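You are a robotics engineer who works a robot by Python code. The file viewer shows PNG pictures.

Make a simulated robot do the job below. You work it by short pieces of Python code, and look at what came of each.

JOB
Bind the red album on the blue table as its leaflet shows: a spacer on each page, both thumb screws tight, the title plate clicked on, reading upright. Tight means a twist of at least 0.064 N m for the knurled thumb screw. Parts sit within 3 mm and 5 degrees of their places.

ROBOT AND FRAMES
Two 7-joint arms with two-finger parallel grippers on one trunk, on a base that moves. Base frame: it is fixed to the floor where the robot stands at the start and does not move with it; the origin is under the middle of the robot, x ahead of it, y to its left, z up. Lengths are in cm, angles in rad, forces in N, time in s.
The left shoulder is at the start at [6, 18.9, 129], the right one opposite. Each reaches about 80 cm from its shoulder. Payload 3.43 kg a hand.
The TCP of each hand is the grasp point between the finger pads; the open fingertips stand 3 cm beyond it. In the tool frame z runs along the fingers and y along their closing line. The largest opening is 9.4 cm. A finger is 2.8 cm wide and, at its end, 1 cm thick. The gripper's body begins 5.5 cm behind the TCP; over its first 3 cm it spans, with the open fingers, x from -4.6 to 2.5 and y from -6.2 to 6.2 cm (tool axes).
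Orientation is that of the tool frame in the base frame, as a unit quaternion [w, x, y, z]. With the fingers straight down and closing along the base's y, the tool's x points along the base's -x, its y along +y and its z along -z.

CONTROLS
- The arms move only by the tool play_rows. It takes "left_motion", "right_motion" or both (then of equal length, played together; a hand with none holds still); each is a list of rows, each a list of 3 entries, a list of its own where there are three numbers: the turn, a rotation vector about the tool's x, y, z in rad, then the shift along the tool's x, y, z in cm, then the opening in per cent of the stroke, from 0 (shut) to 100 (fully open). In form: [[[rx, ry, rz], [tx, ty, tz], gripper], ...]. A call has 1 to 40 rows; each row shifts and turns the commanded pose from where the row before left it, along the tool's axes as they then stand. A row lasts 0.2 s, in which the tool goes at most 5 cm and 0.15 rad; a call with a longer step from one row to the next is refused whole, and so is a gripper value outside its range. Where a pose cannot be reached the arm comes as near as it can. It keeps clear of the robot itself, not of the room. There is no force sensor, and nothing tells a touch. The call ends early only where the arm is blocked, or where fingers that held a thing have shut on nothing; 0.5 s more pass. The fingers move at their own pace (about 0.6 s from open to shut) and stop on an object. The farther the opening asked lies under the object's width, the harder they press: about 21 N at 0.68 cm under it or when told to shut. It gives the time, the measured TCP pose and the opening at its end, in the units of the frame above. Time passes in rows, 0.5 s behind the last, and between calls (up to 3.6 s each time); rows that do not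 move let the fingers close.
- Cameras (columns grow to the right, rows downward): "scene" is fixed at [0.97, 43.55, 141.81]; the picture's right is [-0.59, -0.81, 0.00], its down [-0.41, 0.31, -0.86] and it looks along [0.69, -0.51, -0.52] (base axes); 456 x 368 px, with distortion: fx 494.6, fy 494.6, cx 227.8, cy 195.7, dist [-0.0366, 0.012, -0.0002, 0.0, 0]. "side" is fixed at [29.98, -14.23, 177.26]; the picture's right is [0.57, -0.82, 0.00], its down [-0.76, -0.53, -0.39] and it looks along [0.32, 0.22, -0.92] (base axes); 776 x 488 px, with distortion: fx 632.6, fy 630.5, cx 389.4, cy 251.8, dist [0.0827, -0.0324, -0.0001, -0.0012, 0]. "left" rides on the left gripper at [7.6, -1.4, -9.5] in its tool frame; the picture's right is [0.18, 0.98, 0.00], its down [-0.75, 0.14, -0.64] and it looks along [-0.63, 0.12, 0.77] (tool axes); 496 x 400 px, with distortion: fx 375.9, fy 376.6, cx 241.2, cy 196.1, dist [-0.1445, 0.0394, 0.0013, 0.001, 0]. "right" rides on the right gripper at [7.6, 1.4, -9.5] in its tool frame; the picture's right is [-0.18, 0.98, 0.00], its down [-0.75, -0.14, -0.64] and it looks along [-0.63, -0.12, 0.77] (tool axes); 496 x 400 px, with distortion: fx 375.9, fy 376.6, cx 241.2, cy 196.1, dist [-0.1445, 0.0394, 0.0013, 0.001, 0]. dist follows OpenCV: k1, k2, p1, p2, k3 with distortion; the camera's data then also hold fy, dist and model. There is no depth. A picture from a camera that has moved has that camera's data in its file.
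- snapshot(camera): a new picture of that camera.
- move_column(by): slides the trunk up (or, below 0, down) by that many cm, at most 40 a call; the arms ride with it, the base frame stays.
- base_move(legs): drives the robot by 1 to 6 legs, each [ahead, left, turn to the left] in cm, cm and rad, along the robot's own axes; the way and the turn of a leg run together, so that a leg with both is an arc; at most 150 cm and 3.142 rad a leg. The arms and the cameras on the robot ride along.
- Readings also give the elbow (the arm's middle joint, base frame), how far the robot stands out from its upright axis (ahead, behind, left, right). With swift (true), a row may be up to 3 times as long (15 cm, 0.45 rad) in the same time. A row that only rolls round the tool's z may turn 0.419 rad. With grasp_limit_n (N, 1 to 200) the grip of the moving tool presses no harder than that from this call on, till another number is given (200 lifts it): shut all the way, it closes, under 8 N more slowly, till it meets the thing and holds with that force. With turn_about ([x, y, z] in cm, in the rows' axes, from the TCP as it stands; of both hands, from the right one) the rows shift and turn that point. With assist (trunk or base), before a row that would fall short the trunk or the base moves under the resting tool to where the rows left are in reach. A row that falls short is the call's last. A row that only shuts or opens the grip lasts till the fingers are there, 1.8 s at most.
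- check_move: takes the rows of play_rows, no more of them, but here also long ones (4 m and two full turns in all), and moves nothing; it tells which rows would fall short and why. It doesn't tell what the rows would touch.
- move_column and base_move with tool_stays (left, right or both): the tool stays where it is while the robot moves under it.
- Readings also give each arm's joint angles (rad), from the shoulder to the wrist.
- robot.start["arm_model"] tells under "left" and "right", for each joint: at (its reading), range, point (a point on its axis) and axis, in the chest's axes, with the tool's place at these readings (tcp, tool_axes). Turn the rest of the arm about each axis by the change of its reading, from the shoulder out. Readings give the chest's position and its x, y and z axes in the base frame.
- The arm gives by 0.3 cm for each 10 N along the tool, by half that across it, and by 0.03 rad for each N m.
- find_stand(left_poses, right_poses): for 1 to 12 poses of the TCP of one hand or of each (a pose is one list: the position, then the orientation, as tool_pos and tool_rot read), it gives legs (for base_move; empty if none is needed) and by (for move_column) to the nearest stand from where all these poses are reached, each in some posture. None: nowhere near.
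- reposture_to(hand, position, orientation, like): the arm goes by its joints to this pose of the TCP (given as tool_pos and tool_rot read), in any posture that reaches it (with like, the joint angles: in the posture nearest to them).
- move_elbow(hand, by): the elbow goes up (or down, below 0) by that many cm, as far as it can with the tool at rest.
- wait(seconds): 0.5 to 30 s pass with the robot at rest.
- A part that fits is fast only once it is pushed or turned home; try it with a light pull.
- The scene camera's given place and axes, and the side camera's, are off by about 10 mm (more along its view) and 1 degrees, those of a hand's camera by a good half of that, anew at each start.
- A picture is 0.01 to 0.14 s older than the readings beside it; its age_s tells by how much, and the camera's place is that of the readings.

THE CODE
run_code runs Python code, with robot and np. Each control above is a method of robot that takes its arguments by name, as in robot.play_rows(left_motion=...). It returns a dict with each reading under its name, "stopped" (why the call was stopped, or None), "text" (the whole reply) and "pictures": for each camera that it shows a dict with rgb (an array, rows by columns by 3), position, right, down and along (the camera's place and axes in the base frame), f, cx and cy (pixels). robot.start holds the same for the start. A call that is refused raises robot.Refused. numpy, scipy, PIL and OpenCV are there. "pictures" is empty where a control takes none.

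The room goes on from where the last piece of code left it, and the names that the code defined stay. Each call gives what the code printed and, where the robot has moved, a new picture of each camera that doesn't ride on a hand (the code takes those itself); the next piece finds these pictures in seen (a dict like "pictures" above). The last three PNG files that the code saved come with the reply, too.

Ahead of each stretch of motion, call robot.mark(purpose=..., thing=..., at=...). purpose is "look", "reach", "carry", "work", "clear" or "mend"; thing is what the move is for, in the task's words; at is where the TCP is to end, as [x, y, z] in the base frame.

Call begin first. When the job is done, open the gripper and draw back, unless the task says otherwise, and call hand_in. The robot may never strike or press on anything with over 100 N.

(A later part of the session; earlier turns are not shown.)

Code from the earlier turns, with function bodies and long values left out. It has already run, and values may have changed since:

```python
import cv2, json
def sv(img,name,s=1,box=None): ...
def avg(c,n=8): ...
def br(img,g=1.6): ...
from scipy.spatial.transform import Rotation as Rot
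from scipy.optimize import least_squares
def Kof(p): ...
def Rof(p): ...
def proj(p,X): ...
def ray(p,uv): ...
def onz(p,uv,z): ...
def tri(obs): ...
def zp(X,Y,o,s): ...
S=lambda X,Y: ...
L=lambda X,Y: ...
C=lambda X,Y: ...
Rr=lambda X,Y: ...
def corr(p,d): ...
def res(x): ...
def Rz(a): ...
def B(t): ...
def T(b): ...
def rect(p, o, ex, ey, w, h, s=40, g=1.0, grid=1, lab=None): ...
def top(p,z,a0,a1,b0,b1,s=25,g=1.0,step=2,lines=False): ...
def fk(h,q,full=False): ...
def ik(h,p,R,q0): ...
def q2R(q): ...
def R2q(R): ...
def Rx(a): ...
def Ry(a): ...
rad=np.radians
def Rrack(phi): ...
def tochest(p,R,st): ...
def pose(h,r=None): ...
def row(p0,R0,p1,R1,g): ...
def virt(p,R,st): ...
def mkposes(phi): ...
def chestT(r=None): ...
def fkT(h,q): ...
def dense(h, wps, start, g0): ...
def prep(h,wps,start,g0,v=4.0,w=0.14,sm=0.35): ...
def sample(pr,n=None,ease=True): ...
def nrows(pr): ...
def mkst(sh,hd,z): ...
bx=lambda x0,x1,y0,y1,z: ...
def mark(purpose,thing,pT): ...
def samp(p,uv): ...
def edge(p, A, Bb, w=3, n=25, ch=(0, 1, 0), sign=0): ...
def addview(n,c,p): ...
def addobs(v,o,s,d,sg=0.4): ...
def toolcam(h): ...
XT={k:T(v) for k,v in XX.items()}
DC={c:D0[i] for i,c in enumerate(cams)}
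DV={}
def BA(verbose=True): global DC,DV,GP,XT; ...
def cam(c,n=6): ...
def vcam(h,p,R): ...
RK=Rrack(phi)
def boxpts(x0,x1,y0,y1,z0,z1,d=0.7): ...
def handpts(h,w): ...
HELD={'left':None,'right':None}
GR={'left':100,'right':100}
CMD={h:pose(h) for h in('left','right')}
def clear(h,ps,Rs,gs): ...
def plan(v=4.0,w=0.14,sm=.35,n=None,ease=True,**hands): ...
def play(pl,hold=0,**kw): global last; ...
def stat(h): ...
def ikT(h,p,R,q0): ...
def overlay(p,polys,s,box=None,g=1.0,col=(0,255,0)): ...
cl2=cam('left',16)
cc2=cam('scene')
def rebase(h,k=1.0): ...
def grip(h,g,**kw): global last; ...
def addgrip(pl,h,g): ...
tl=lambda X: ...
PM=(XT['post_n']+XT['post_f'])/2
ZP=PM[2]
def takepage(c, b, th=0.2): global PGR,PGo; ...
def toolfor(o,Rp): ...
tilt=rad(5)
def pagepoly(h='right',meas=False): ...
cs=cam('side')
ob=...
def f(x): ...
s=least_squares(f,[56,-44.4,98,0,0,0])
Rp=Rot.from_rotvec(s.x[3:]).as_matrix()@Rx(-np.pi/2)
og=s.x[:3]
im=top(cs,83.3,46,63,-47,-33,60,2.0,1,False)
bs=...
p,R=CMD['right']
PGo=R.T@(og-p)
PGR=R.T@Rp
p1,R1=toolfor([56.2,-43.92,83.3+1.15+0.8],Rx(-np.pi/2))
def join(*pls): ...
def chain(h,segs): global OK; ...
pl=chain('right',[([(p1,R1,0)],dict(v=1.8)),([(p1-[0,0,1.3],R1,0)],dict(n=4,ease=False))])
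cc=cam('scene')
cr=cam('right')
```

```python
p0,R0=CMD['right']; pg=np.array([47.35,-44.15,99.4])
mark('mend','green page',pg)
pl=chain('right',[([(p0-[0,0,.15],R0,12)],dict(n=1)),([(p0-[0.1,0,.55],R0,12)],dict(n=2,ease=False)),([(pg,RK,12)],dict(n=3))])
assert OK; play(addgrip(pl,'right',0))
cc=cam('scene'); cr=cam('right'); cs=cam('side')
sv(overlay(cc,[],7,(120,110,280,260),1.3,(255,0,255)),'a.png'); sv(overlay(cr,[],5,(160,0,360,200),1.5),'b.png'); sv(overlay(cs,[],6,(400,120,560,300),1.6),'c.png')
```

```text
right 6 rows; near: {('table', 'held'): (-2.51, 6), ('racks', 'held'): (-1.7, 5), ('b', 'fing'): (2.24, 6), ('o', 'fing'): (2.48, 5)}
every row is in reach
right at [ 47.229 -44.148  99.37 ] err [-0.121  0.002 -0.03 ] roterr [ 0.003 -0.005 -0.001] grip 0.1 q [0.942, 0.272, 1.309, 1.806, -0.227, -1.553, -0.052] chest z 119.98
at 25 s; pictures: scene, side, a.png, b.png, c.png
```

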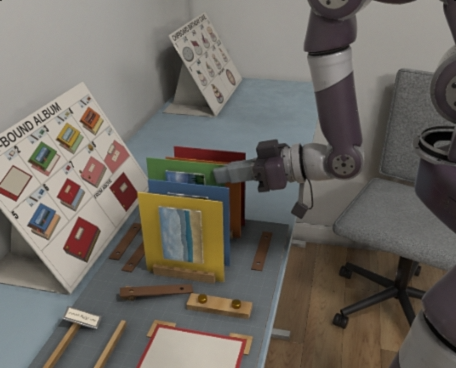

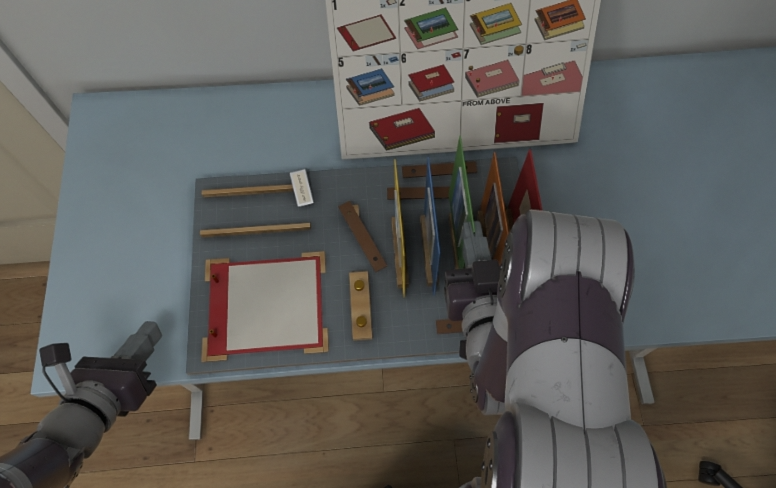

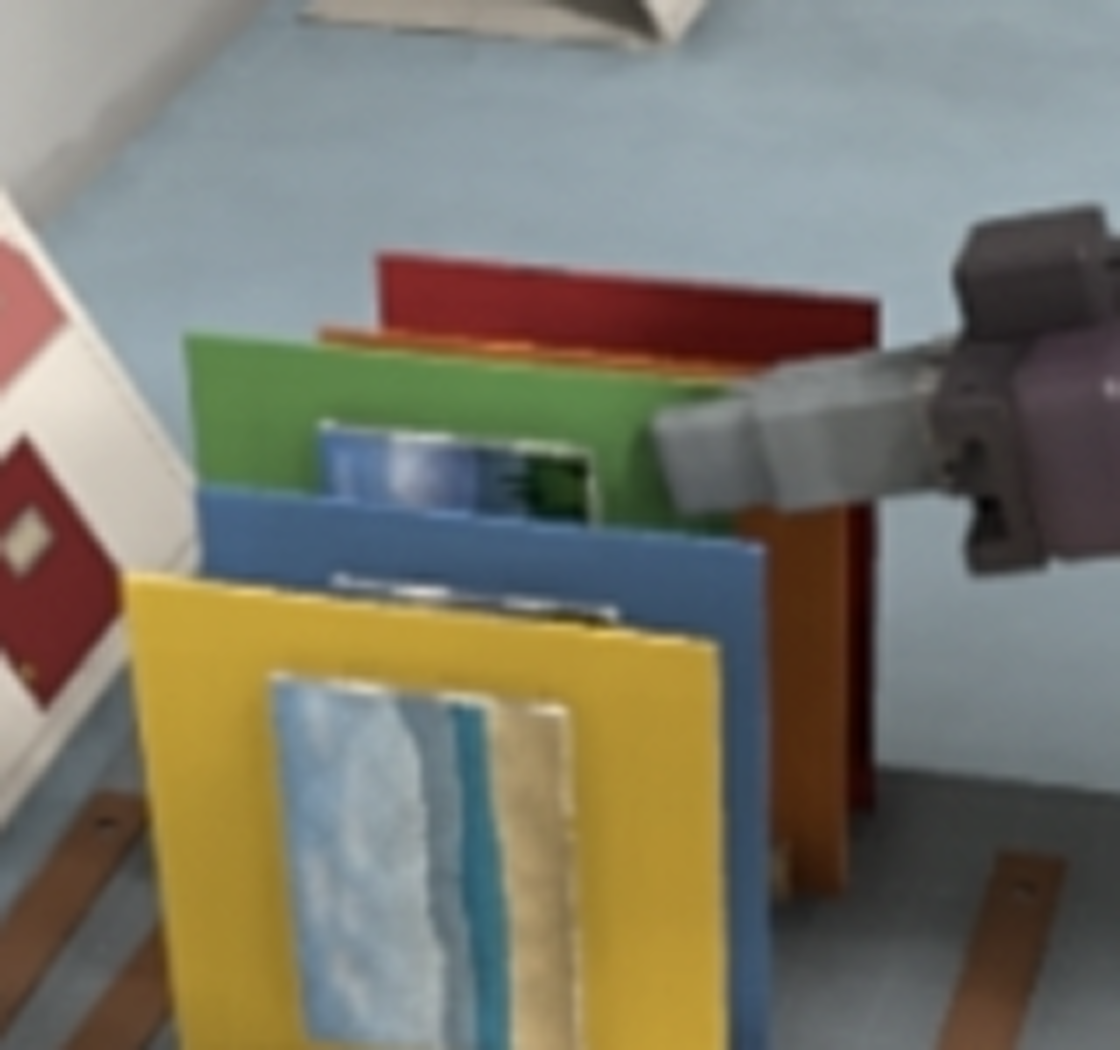

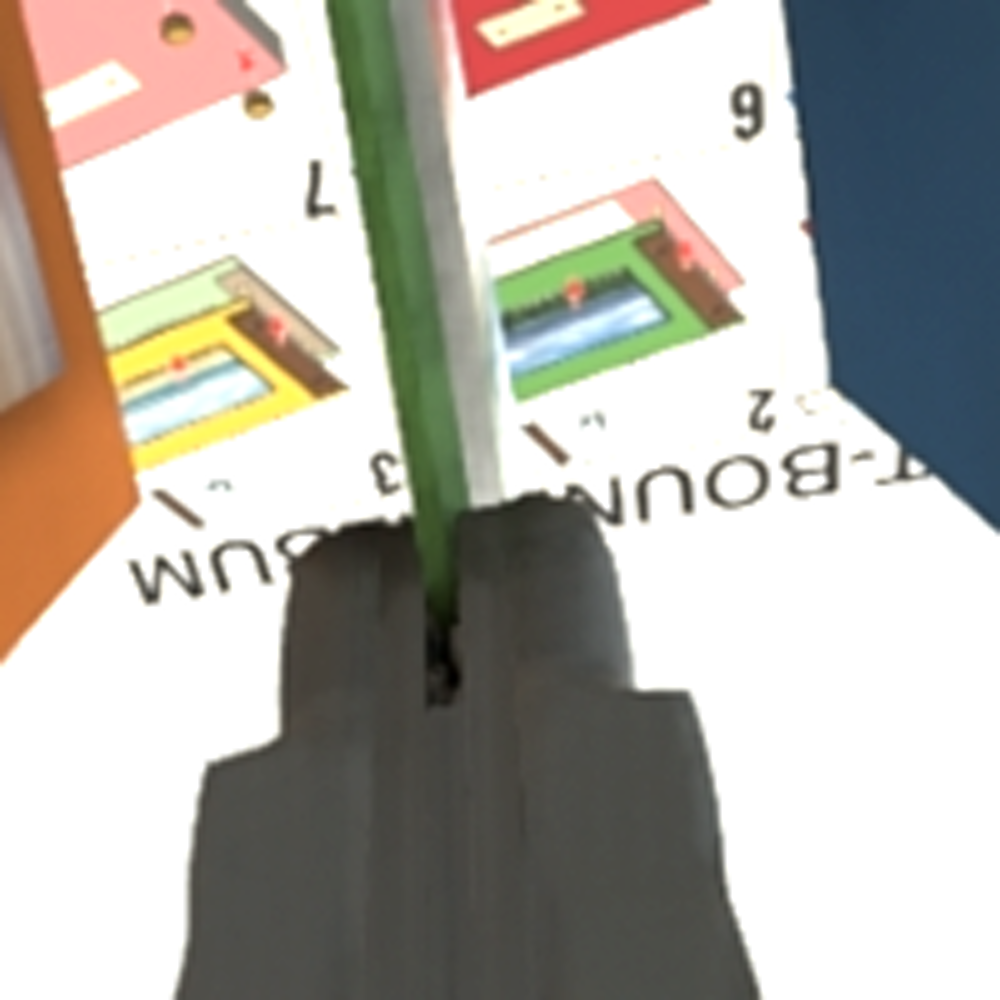

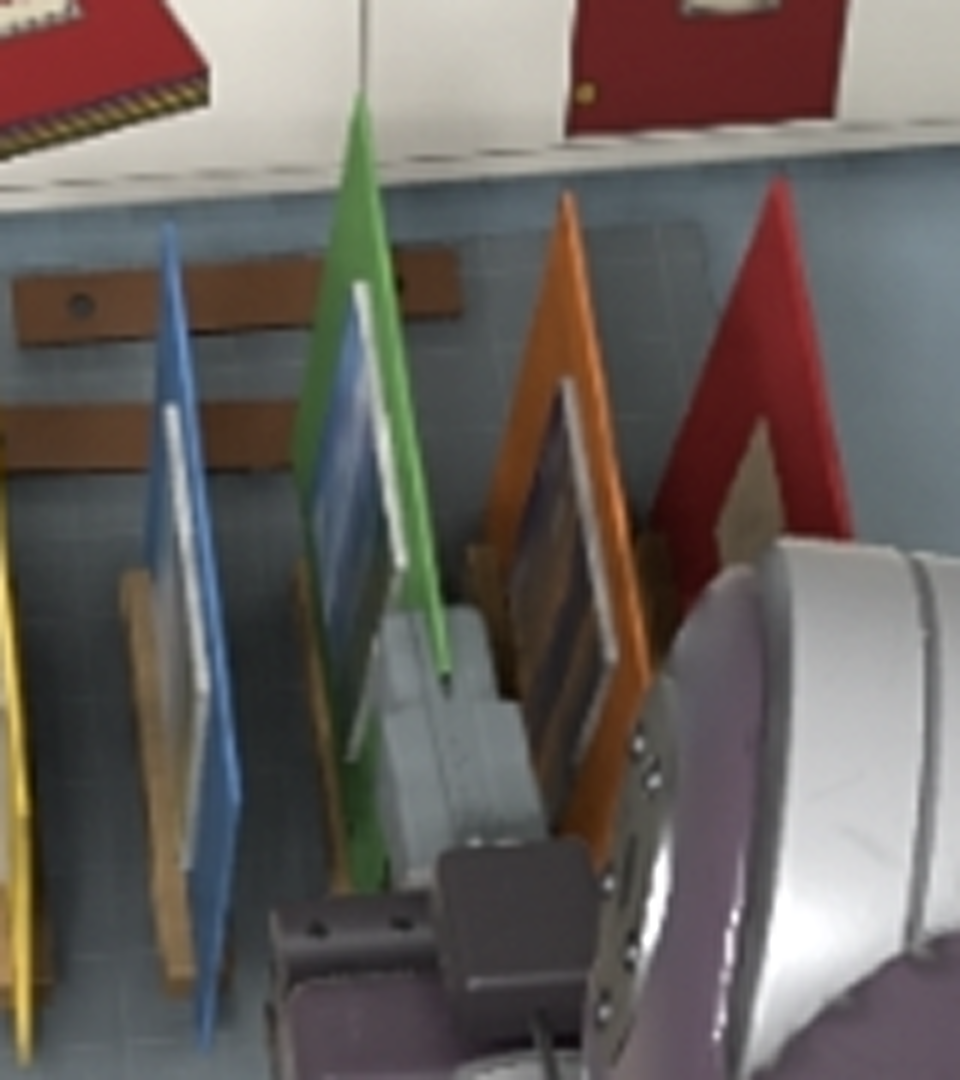

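```python
tf=T(tri([(cs,zp(362,86,(400,120),6)),(cc,zp(186,334,(120,110),7))])[0]); tn=T(onz(cs,zp(446,684,(400,120),6),tf[2])); print(tf,tn)
def setpage(o,Rp,th=.2):
    global PGo,PGR
    p,R=CMD['right']; PGo=R.T@(np.array(o)-p); PGR=R.T@Rp
    HELD['right']=boxpts(-7.55,7.55,-16.5,1.15,-th,0,1.0)@PGR.T+PGo
setpage([tf[0]-7.55,pg[1]+.1,tf[2]-16.5],Rx(-np.pi/2))
ph,Rh=toolfor([PM[0],PM[1],ZP+1.8],Rx(-tilt)); b=pg[1]
mark('carry','green page',ph)
pl=chain('right',[([([50,b,117.3],RK,0)],dict(v=3.2))]); assert OK; play(pl)
cc=cam('scene'); q=pagepoly()[0]
_,e=edge(cc,q[2]*.9+q[3]*.1,q[2]*.3+q[3]*.7,w=8,ch=(0,1,-1)); print(np.median(e))
sv(overlay(cc,pagepoly(),4,(100,0,330,200),1.3,(255,0,255)),'c.png')
if abs(np.median(e))<2:
    pl=chain('right',[([([48,b+5,116.5],Rx(rad(30))@RK,0),([44,-28,103],Rx(rad(75))@RK,0),(ph+[0,0,4],Rh,0),(ph,Rh,0)],dict(sm=.5,v=3.5))]); assert OK; play(pl)
    cl=cam('left'); cs=cam('side')
    sv(overlay(cl,pagepoly(),4,(230,0,496,265),1.15,(255,0,255)),'a.png'); sv(overlay(cs,pagepoly(),7,(180,225,350,390),1.5,(255,0,255)),'b.png')
```

```text
[ 63.768 -44.141 100.728] [ 48.16  -44.06  100.728]
right 8 rows; near: {('racks', 'held'): (0.36, 1)}
every row is in reach
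right at [ 49.929 -44.149 117.3  ] err [-0.071  0.001  0.   ] roterr [ 0.002 -0.002 -0.003] grip 0.1 q [0.906, -0.253, 0.812, 2.25, -0.229, -0.986, 0.08] chest z 119.98
-0.5000000000000302
right 17 rows; near: {('b', 'held'): (2.18, 2), ('posts', 'held'): (1.56, 17)}
every row is in reach
right at [ 38.325 -20.307  86.8  ] err [-0.152  0.077  0.056] roterr [ 0.002 -0.004  0.002] grip 0.1 q [-0.379, 1.014, 1.396, 1.044, 0.845, -1.766, 1.719] chest z 119.67
at 31 s; pictures: scene, side, c.png, a.png, b.png
```

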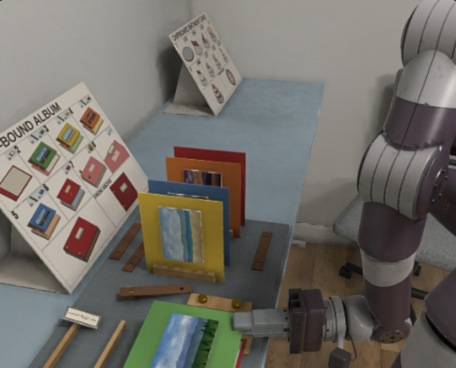

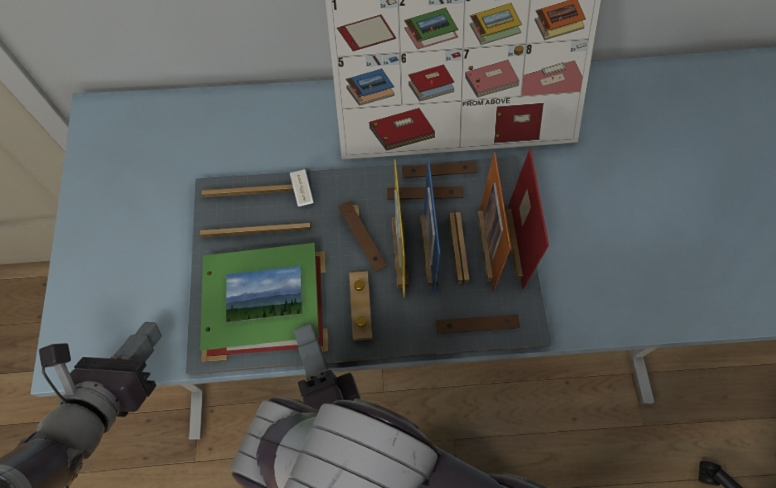

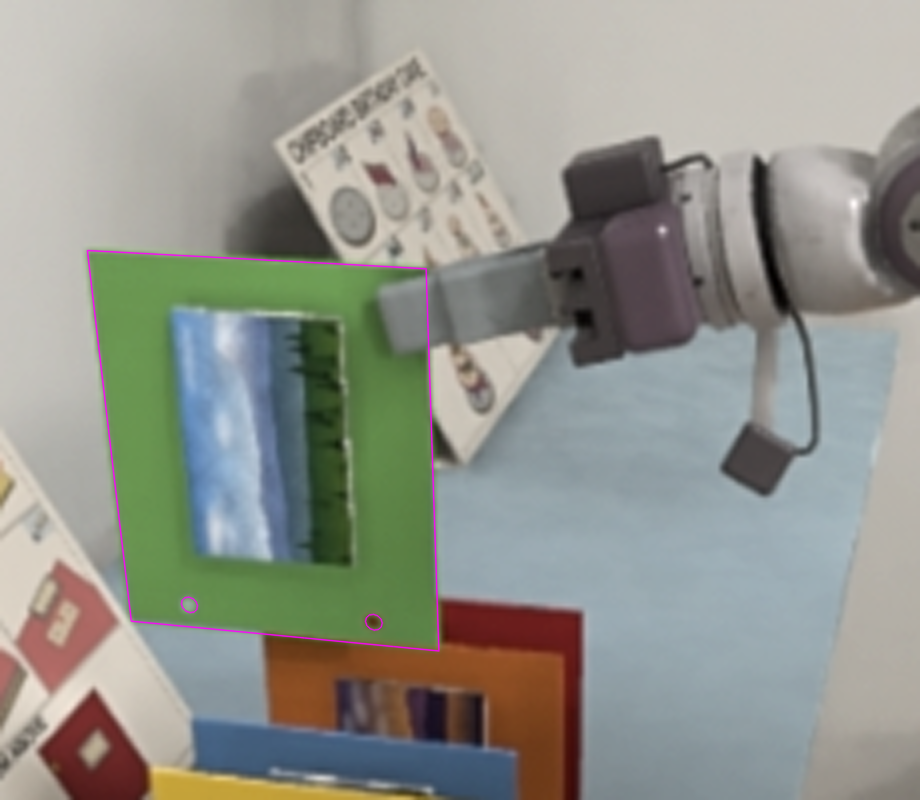

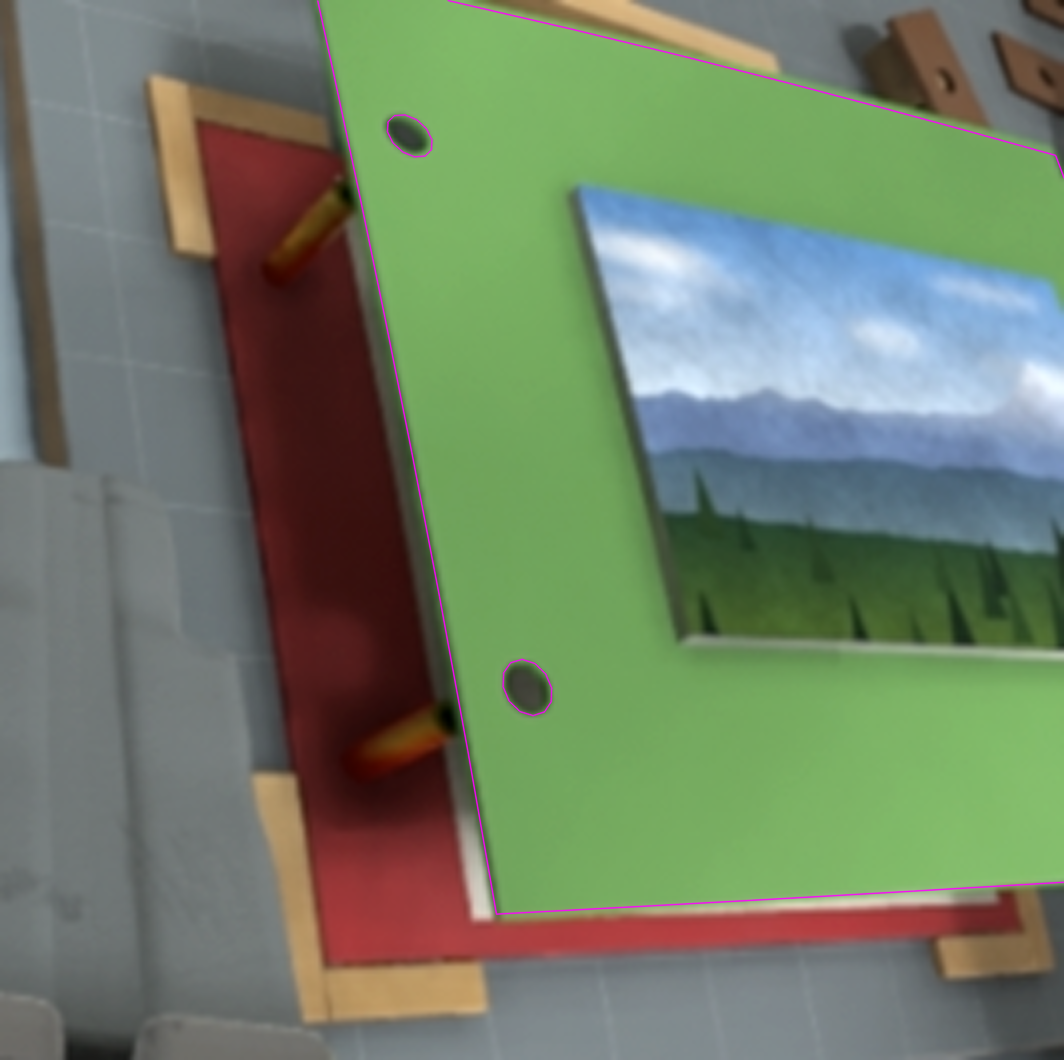

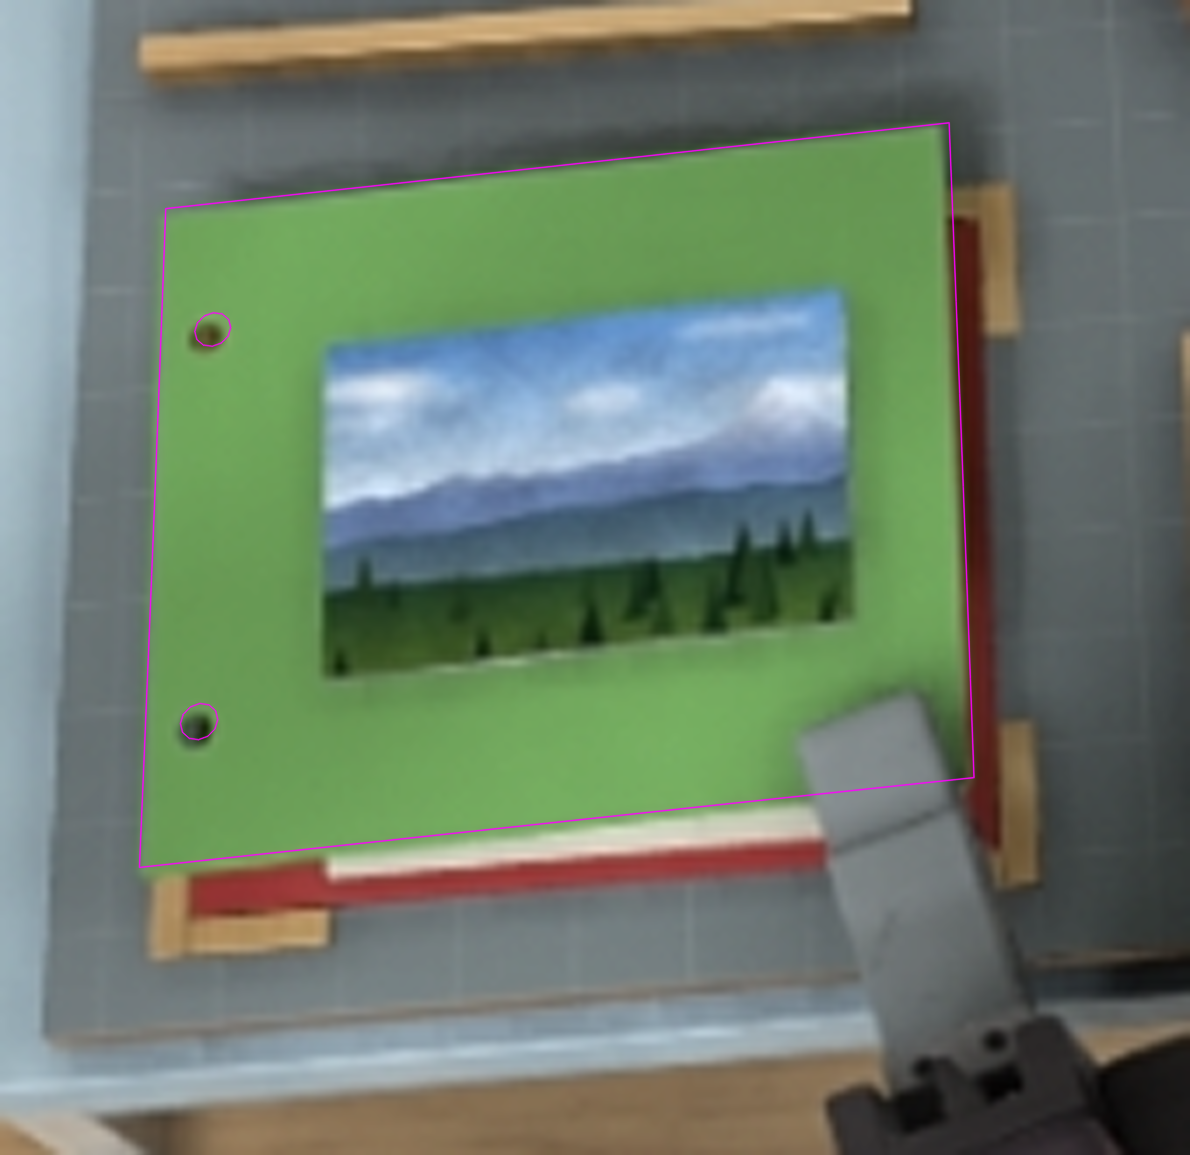

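```python
REF=corr(cl2['raw'],DC['left']+DV['left2'])
def gray(p): return cv2.GaussianBlur(p['fl'].astype(np.float32)@np.array([.7,.3,0],np.float32),(0,0),.8)
def shift(g0,g1,uv,r=9,init=(0,0)):
    x,y=int(round(uv[0])),int(round(uv[1])); t=g0[y-r:y+r+1,x-r:x+r+1]
    W=np.array([[1,0,x-r+init[0]],[0,1,y-r+init[1]]],np.float32)
    try: cc_,W=cv2.findTransformECC(t,g1,W,cv2.MOTION_TRANSLATION,(3,60,1e-5),None,1)
    except Exception: return None,0
    return np.array([W[0,2]-(x-r),W[1,2]-(y-r)]),cc_
REGP=[XT['jig_fl'],XT['jig_fl2'],XT['jig_nl2']-[.3,0,0],T(onz(REF,(310,254),81.35)),T(onz(REF,(466,246),81.35)),T(onz(REF,(486,243),81.35)),T(onz(REF,(420,20),82))]
def reg(cl,v=True):
    g0,g1=gray(REF),gray(cl); X=[];U=[];inf=[]
    for P_ in REGP:
        uv=proj(REF,B(P_))[0]; d,c=shift(g0,g1,uv,8,proj(cl,B(P_))[0]-uv); inf.append((None if d is None else d.round(2).tolist(),round(c,3)))
        if c>.97: X.append(P_);U.append(uv+d)
    if v: print(inf)
    q=dict(cl); 
    for k in('position','right','down','along'): q[k]=REF[k]
    d0=np.r_[Rof(REF).T@(cl['position']-REF['position']),Rot.from_matrix(Rof(REF).T@Rof(cl)).as_rotvec()]
    s=least_squares(lambda d:np.r_[((proj(corr(q,d),B(np.array(X)))-np.array(U))/.12).ravel(),(d-d0)/[.12,.12,.12,.003,.003,.003]],d0,loss='soft_l1')
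    return corr(q,s.x)
def hole(c,X,Rp,r0=.39,show=None):
    # rim of a hole by the half-way colour change along rays; returns the pixel of its centre
    X=np.array(X,float); an=np.linspace(0,2*np.pi,36,endpoint=False); D=np.c_[np.cos(an),np.sin(an)]
    g=np.arange(-.9,.91,.03); G=np.stack(np.meshgrid(g,g),-1); V=samp(c,proj(c,B(X+G.reshape(-1,2)@Rp[:,:2].T))); rr=np.linalg.norm(G,axis=-1).ravel()
    bg=np.median(V[(rr>.65)&(rr<.9)],0); dd=np.linalg.norm(V-bg,axis=1)*(rr<.85); m=dd>.45*np.percentile(dd,95); X=X+Rp[:,:2]@G.reshape(-1,2)[m].mean(0)
    for it in range(3):
        rs=np.arange(.1,.72,.01); V=samp(c,proj(c,B((X+(D[:,None]*rs[None,:,None])@Rp[:,:2].T).reshape(-1,3))).reshape(36,-1,2))
        bg=V[:,-6:].mean(1); dd=np.linalg.norm(V-bg[:,None],axis=2); ins=dd[:,(rs>r0-.2)&(rs<r0-.05)].max(1)
        re=np.array([rs[np.nonzero(dd[i]>=.5*ins[i])[0].max()] for i in range(36)])
        s=least_squares(lambda x:np.linalg.norm(D*re[:,None]-x[:2],axis=1)-x[2],[0,0,r0],loss='soft_l1',f_scale=.02); pts_=X+(D*re[:,None])@Rp[:,:2].T; X=X+Rp[:,:2]@s.x[:2]
    uv=proj(c,B(X))[0]
    if show is not None:
        k=max(8,int(1.0*c['f']/np.linalg.norm(B(X)-c['position']))); x,y=int(np.clip(uv[0],k,c['rgb'].shape[1]-k)),int(np.clip(uv[1],k,c['rgb'].shape[0]-k))
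        show.append(cv2.resize(overlay(c,[pts_,X],330/(2*k),(x-k,y-k,x+k,y+k),1.6,(255,0,255)),(330,330)))
    return uv,s.x[2]
def holes(cams_,o,Rp,name='c.png'):
    show=[];H=[]
    for x in(-4.5,4.5):
        ob=[];rs=[]
        for c in cams_:
            uv,r=hole(c,o+Rp[:,0]*x,Rp,show=show); ob.append((c,uv)); rs.append(round(r,3))
        X,e=tri(ob); X=T(X); H.append(X); print('hole',X,'vs post',X-XT['post_n' if x<0 else 'post_f'],e,rs)
    sv(np.hstack(show),name); print('dist',np.linalg.norm(H[0]-H[1])); return np.array(H)
def held(h='right'):
    p,R=CMD[h]; return p+R@PGo,R@PGR
cl=reg(cam('left',10)); cs=cam('side'); H=holes([cl,cs],*held())
```

```text
[([0.41999998688697815, 0.07000000029802322], 0.949), ([-0.09000000357627869, -1.159999966621399], 0.976), ([0.36000001430511475, -0.4699999988079071], 0.995), ([-0.3799999952316284, -1.2699999809265137], 0.989), ([-0.550000011920929, -0.8700000047683716], 0.93), ([0.3199999928474426, -0.550000011920929], 0.992), ([-1.4900000095367432, -0.949999988079071], 0.944)]
hole [42.658 -5.183 85.489] vs post [-0.184  0.067  1.769] [array([-0., -0.]), array([0., 0.])] [np.float64(0.354), np.float64(0.35)]
hole [51.637 -5.122 85.499] vs post [-0.213  0.151  1.777] [array([-0.1, -0.5]), array([0.1, 0.2])] [np.float64(0.337), np.float64(0.35)]
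dist 8.979116008939195
at 31 s; pictures: c.png
```

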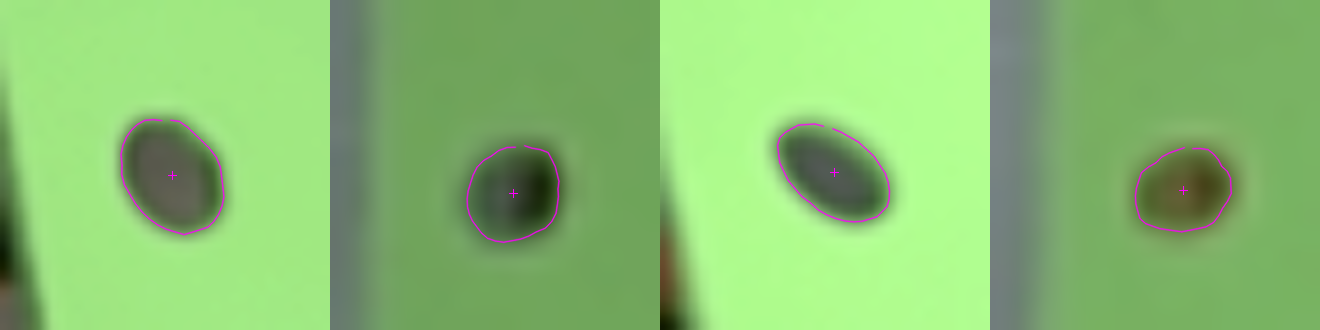

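```python
def gray(p):
    f=cv2.GaussianBlur(p['fl'].astype(np.float32),(0,0),.7); return cv2.GaussianBlur(np.clip((f[...,0]-f[...,2])/(f.sum(2)+5),-.03,.13).astype(np.float32),(0,0),.7)
cl=reg(cam('left',10)); H=holes([cl,cs],*held())
def refit(H,th=.2):
    global PGo,PGR
    o,Rp=held(); x=H[1]-H[0]; x/=np.linalg.norm(x); ax=np.cross(Rp[:,0],x)
    Rp=Rot.from_rotvec(ax).as_matrix()@Rp; p,R=CMD['right']; PGo=R.T@(H.mean(0)-p); PGR=R.T@Rp
refit(H)
d=XT['post_f']-XT['post_n']; RA=Rz(np.arctan2(d[1],d[0]))
p1,R1=toolfor([PM[0],PM[1],ZP+.45],RA@Rx(-tilt))
pl=chain('right',[([(p1,R1,0)],dict(n=3))]); assert OK; play(pl)
cl=reg(cam('left',10)); cs=cam('side'); H=holes([cl,cs],*held())
sv(overlay(cl,[XT['post_n'],XT['post_f']],5,(255,0,420,265),1.3,(255,0,255)),'a.png')
```

```text
[([0.6200000047683716, -0.41999998688697815], 0.999), ([0.49000000953674316, -0.4300000071525574], 0.999), ([0.5400000214576721, -0.7900000214576721], 1.0), ([-0.10000000149011612, -0.9200000166893005], 1.0), ([0.05999999865889549, -0.46000000834465027], 1.0), ([0.18000000715255737, -0.3499999940395355], 0.999), ([-0.800000011920929, -1.649999976158142], 0.692)]
hole [42.672 -5.181 85.487] vs post [-0.169  0.069  1.767] [array([0. , 0.2]), array([-0. , -0.1])] [np.float64(0.358), np.float64(0.35)]
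hole [51.667 -5.106 85.498] vs post [-0.183  0.167  1.776] [array([-0., -0.]), array([0., 0.])] [np.float64(0.337), np.float64(0.35)]
dist 8.995060475174943
right 3 rows; near: {('posts', 'held'): (0.23, 3), ('album', 'held'): (2.49, 3)}
every row is in reach
right at [ 38.446 -20.38   85.56 ] err [-0.044  0.027  0.127] roterr [-0.001 -0.001  0.007] grip 0.1 q [-0.38, 1.075, 1.375, 0.997, 0.853, -1.754, 1.716] chest z 119.67
[([0.6100000143051147, -0.11999999731779099], 1.0), ([0.5099999904632568, -0.05999999865889549], 1.0), ([0.699999988079071, -0.6100000143051147], 0.999), ([-0.07999999821186066, -0.699999988079071], 0.999), ([0.12999999523162842, -0.38999998569488525], 1.0), ([-0.07999999821186066, -0.25], 0.999), ([0.05000000074505806, 0.009999999776482582], 1.0)]
hole [42.794 -5.342 84.076] vs post [-0.048 -0.092  0.357] [array([-0., -0.]), array([0., 0.])] [np.float64(0.336), np.float64(0.349)]
hole [51.781 -5.331 84.07 ] vs post [-0.069 -0.058  0.349] [array([0., 0.]), array([-0., -0.])] [np.float64(0.338), np.float64(0.345)]
dist 8.987742717505485
at 32 s; pictures: scene, side, c.png, a.png
```

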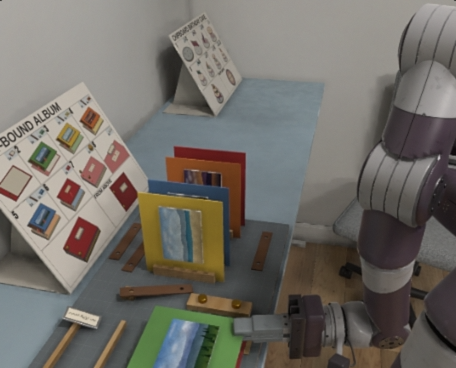

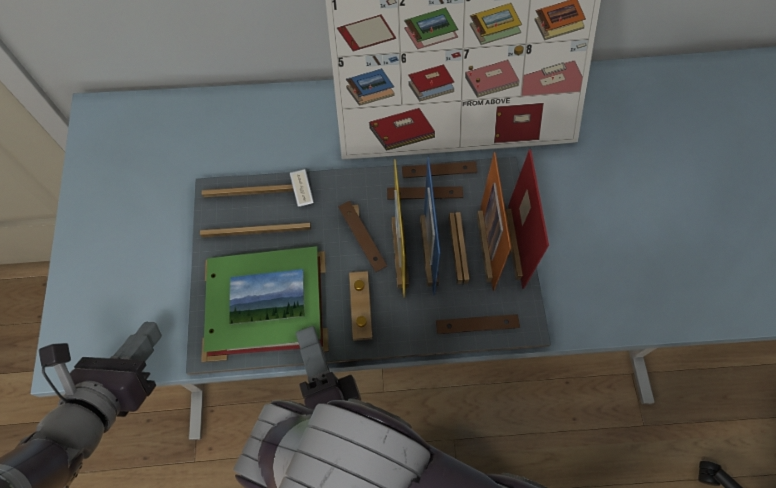

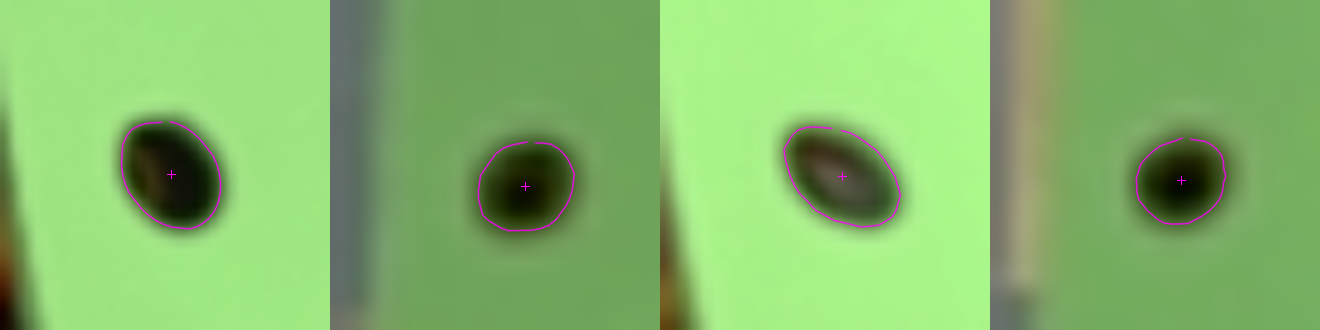

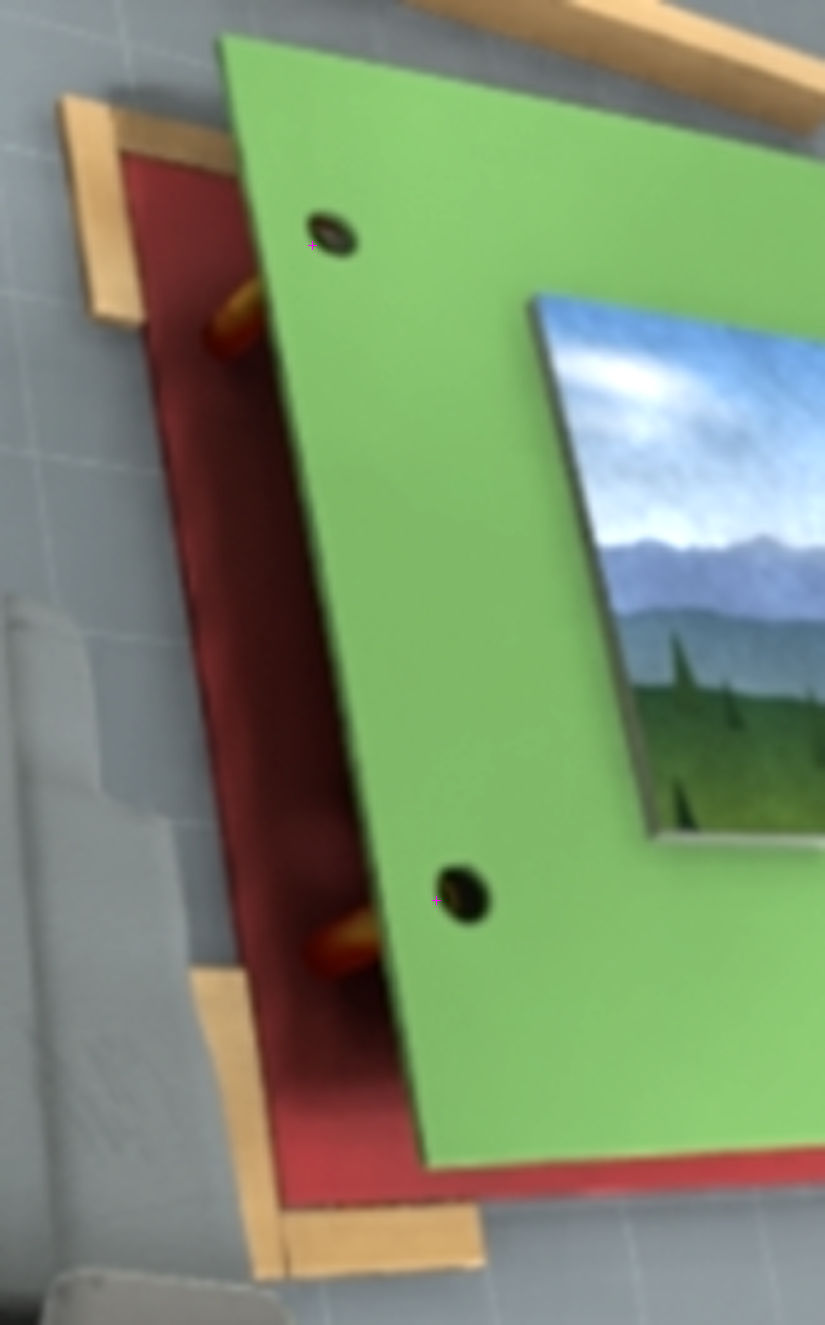

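```python
refit(H); zc=H[:,2].mean()
f1=lambda z,t=tilt,d=(0,0):toolfor([PM[0]+d[0],PM[1]+d[1],z],RA@Rx(-t))
pl=chain('right',[([(*f1(zc-.05),0)],dict(n=1)),([(*f1(ZP-.55),0)],dict(n=3,ease=False))]); assert OK; play(pl)
cl=reg(cam('left',10),False); cs=cam('side')
sv(overlay(cl,pagepoly(),5,(255,0,496,265),1.3,(255,0,255)),'a.png')
```

```text
right 4 rows; near: {('posts', 'held'): (-0.31, 4), ('album', 'held'): (1.59, 4), ('table', 'fing'): (1.81, 4), ('album', 'fing'): (1.89, 4), ('table', 'held'): (1.94, 4)}
every row is in reach
right at [ 38.466 -20.293  84.48 ] err [-0.026  0.006 -0.044] roterr [ 0.001  0.    -0.   ] grip 0.1 q [-0.386, 1.124, 1.356, 0.96, 0.864, -1.745, 1.714] chest z 119.67
at 34 s; pictures: scene, side, a.png
```

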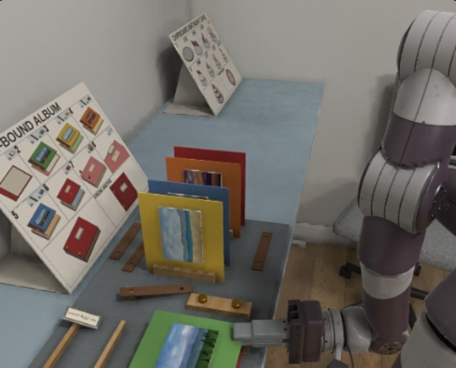

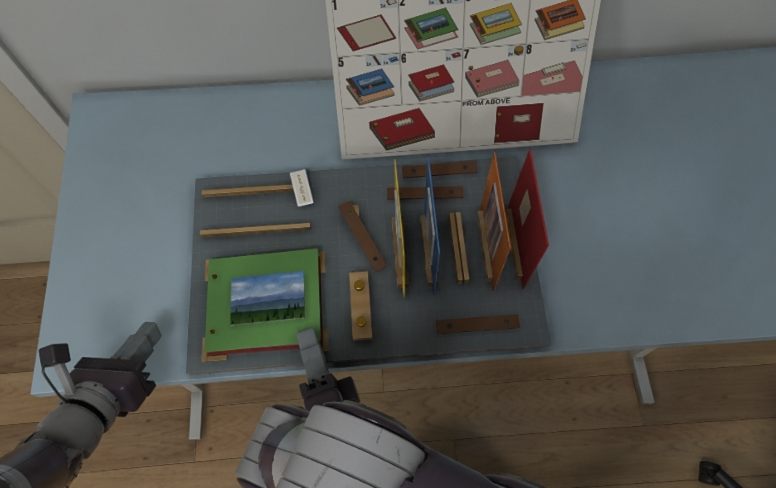

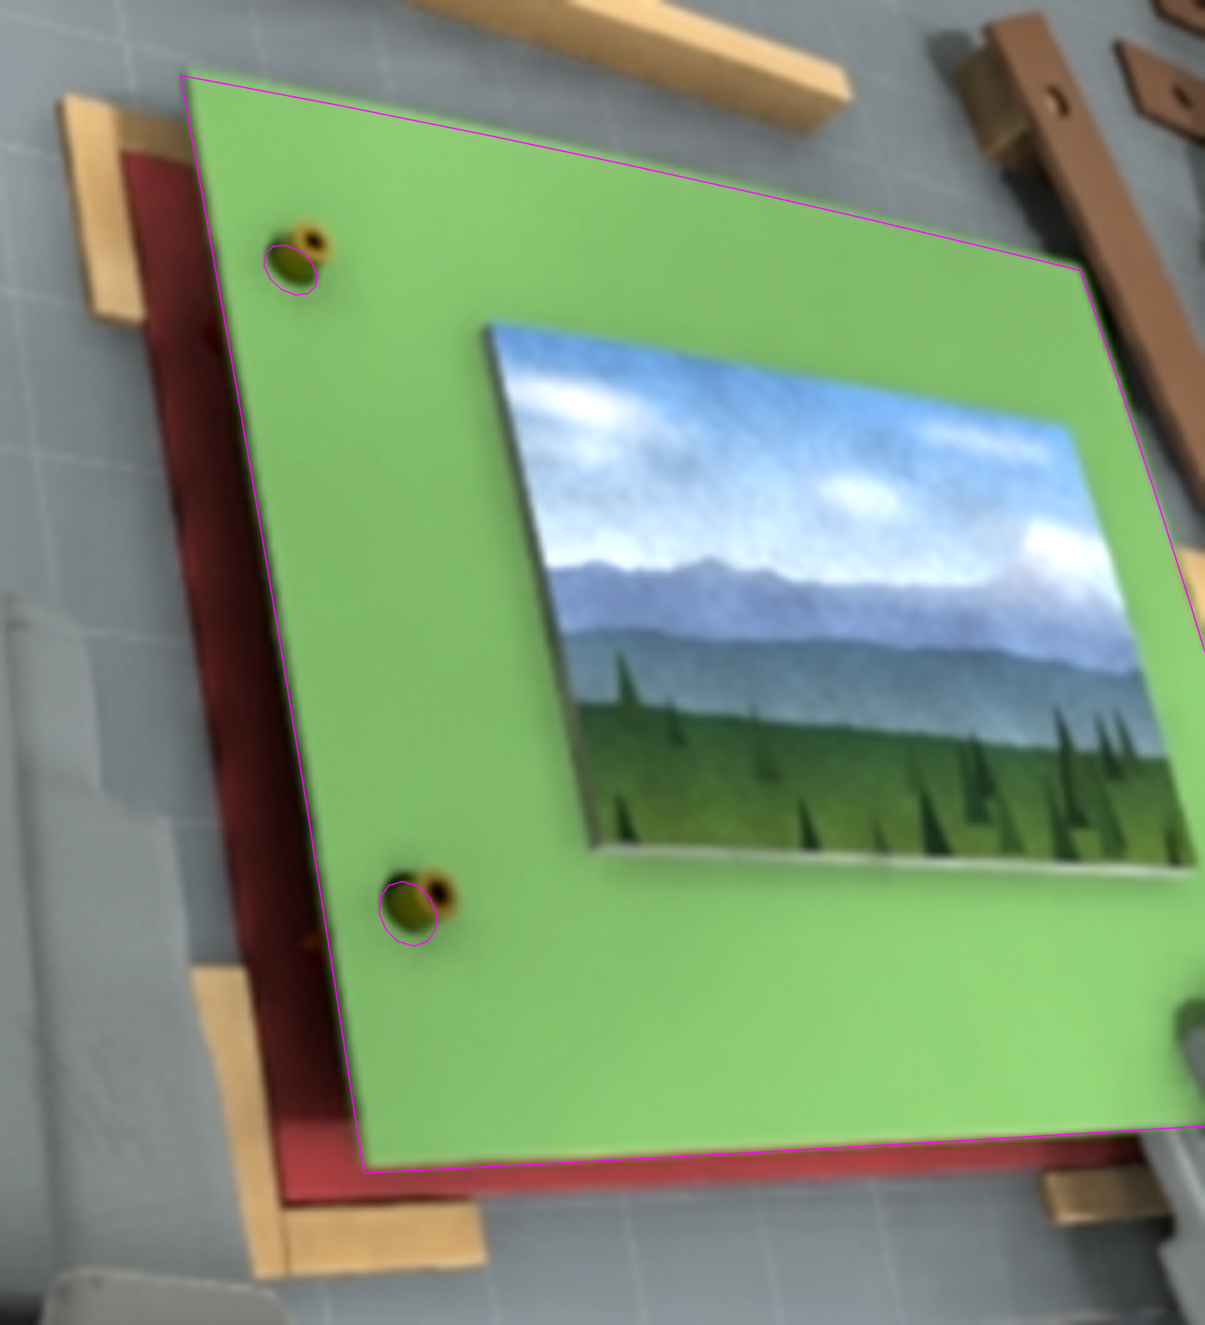

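```python
p1,R1=f1(81.85,d=(-.07,0)); print(p1)
pl=chain('right',[([(p1,R1,0)],dict(n=4,ease=False))]); assert OK; mark('carry','green page',p1); play(pl)
cl=reg(cam('left',6),False); sv(overlay(cl,pagepoly(),4,(255,0,496,265),1.3,(255,0,255)),'b.png')
HELD['right']=None
p2=p1+[0,0,.35]; p3=p2+[-2.9,-1.6,0]
pl=chain('right',[([(p2,R1,8)],dict(n=1)),([(p2,R1,8)],dict(n=1)),([(p3,R1,8)],dict(n=4))]); assert OK; mark('clear','green page',p3); play(pl)
cl=reg(cam('left',10),False); cs=cam('side')
sv(overlay(cl,[XT['post_n'],XT['post_f']],5,(255,0,496,265),1.3,(255,0,255)),'a.png')
```

```text
[ 38.422 -20.3    83.204]
right 4 rows; near: {('table', 'fing'): (0.49, 4), ('album', 'fing'): (0.57, 4), ('table', 'held'): (0.62, 4), ('posts', 'held'): (-0.31, 4), ('album', 'held'): (0.27, 4), ('table', 'body'): (2.12, 4)}
every row is in reach
right at [ 38.407 -20.413  83.19 ] err [-0.015 -0.113 -0.014] roterr [ 0.002 -0.002  0.   ] grip 0.1 q [-0.389, 1.194, 1.33, 0.908, 0.869, -1.742, 1.709] chest z 119.67
right 6 rows; near: {('table', 'fing'): (0.34, 1), ('album', 'fing'): (0.42, 1), ('table', 'body'): (2.16, 1)}
every row is in reach
right at [ 35.566 -21.926  83.64 ] err [ 0.044 -0.026  0.086] roterr [0.002 0.001 0.001] grip 0.81 q [-0.52, 1.171, 1.393, 0.937, 1.005, -1.749, 1.791] chest z 119.67
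at 36 s; pictures: scene, side, b.png, a.png
```

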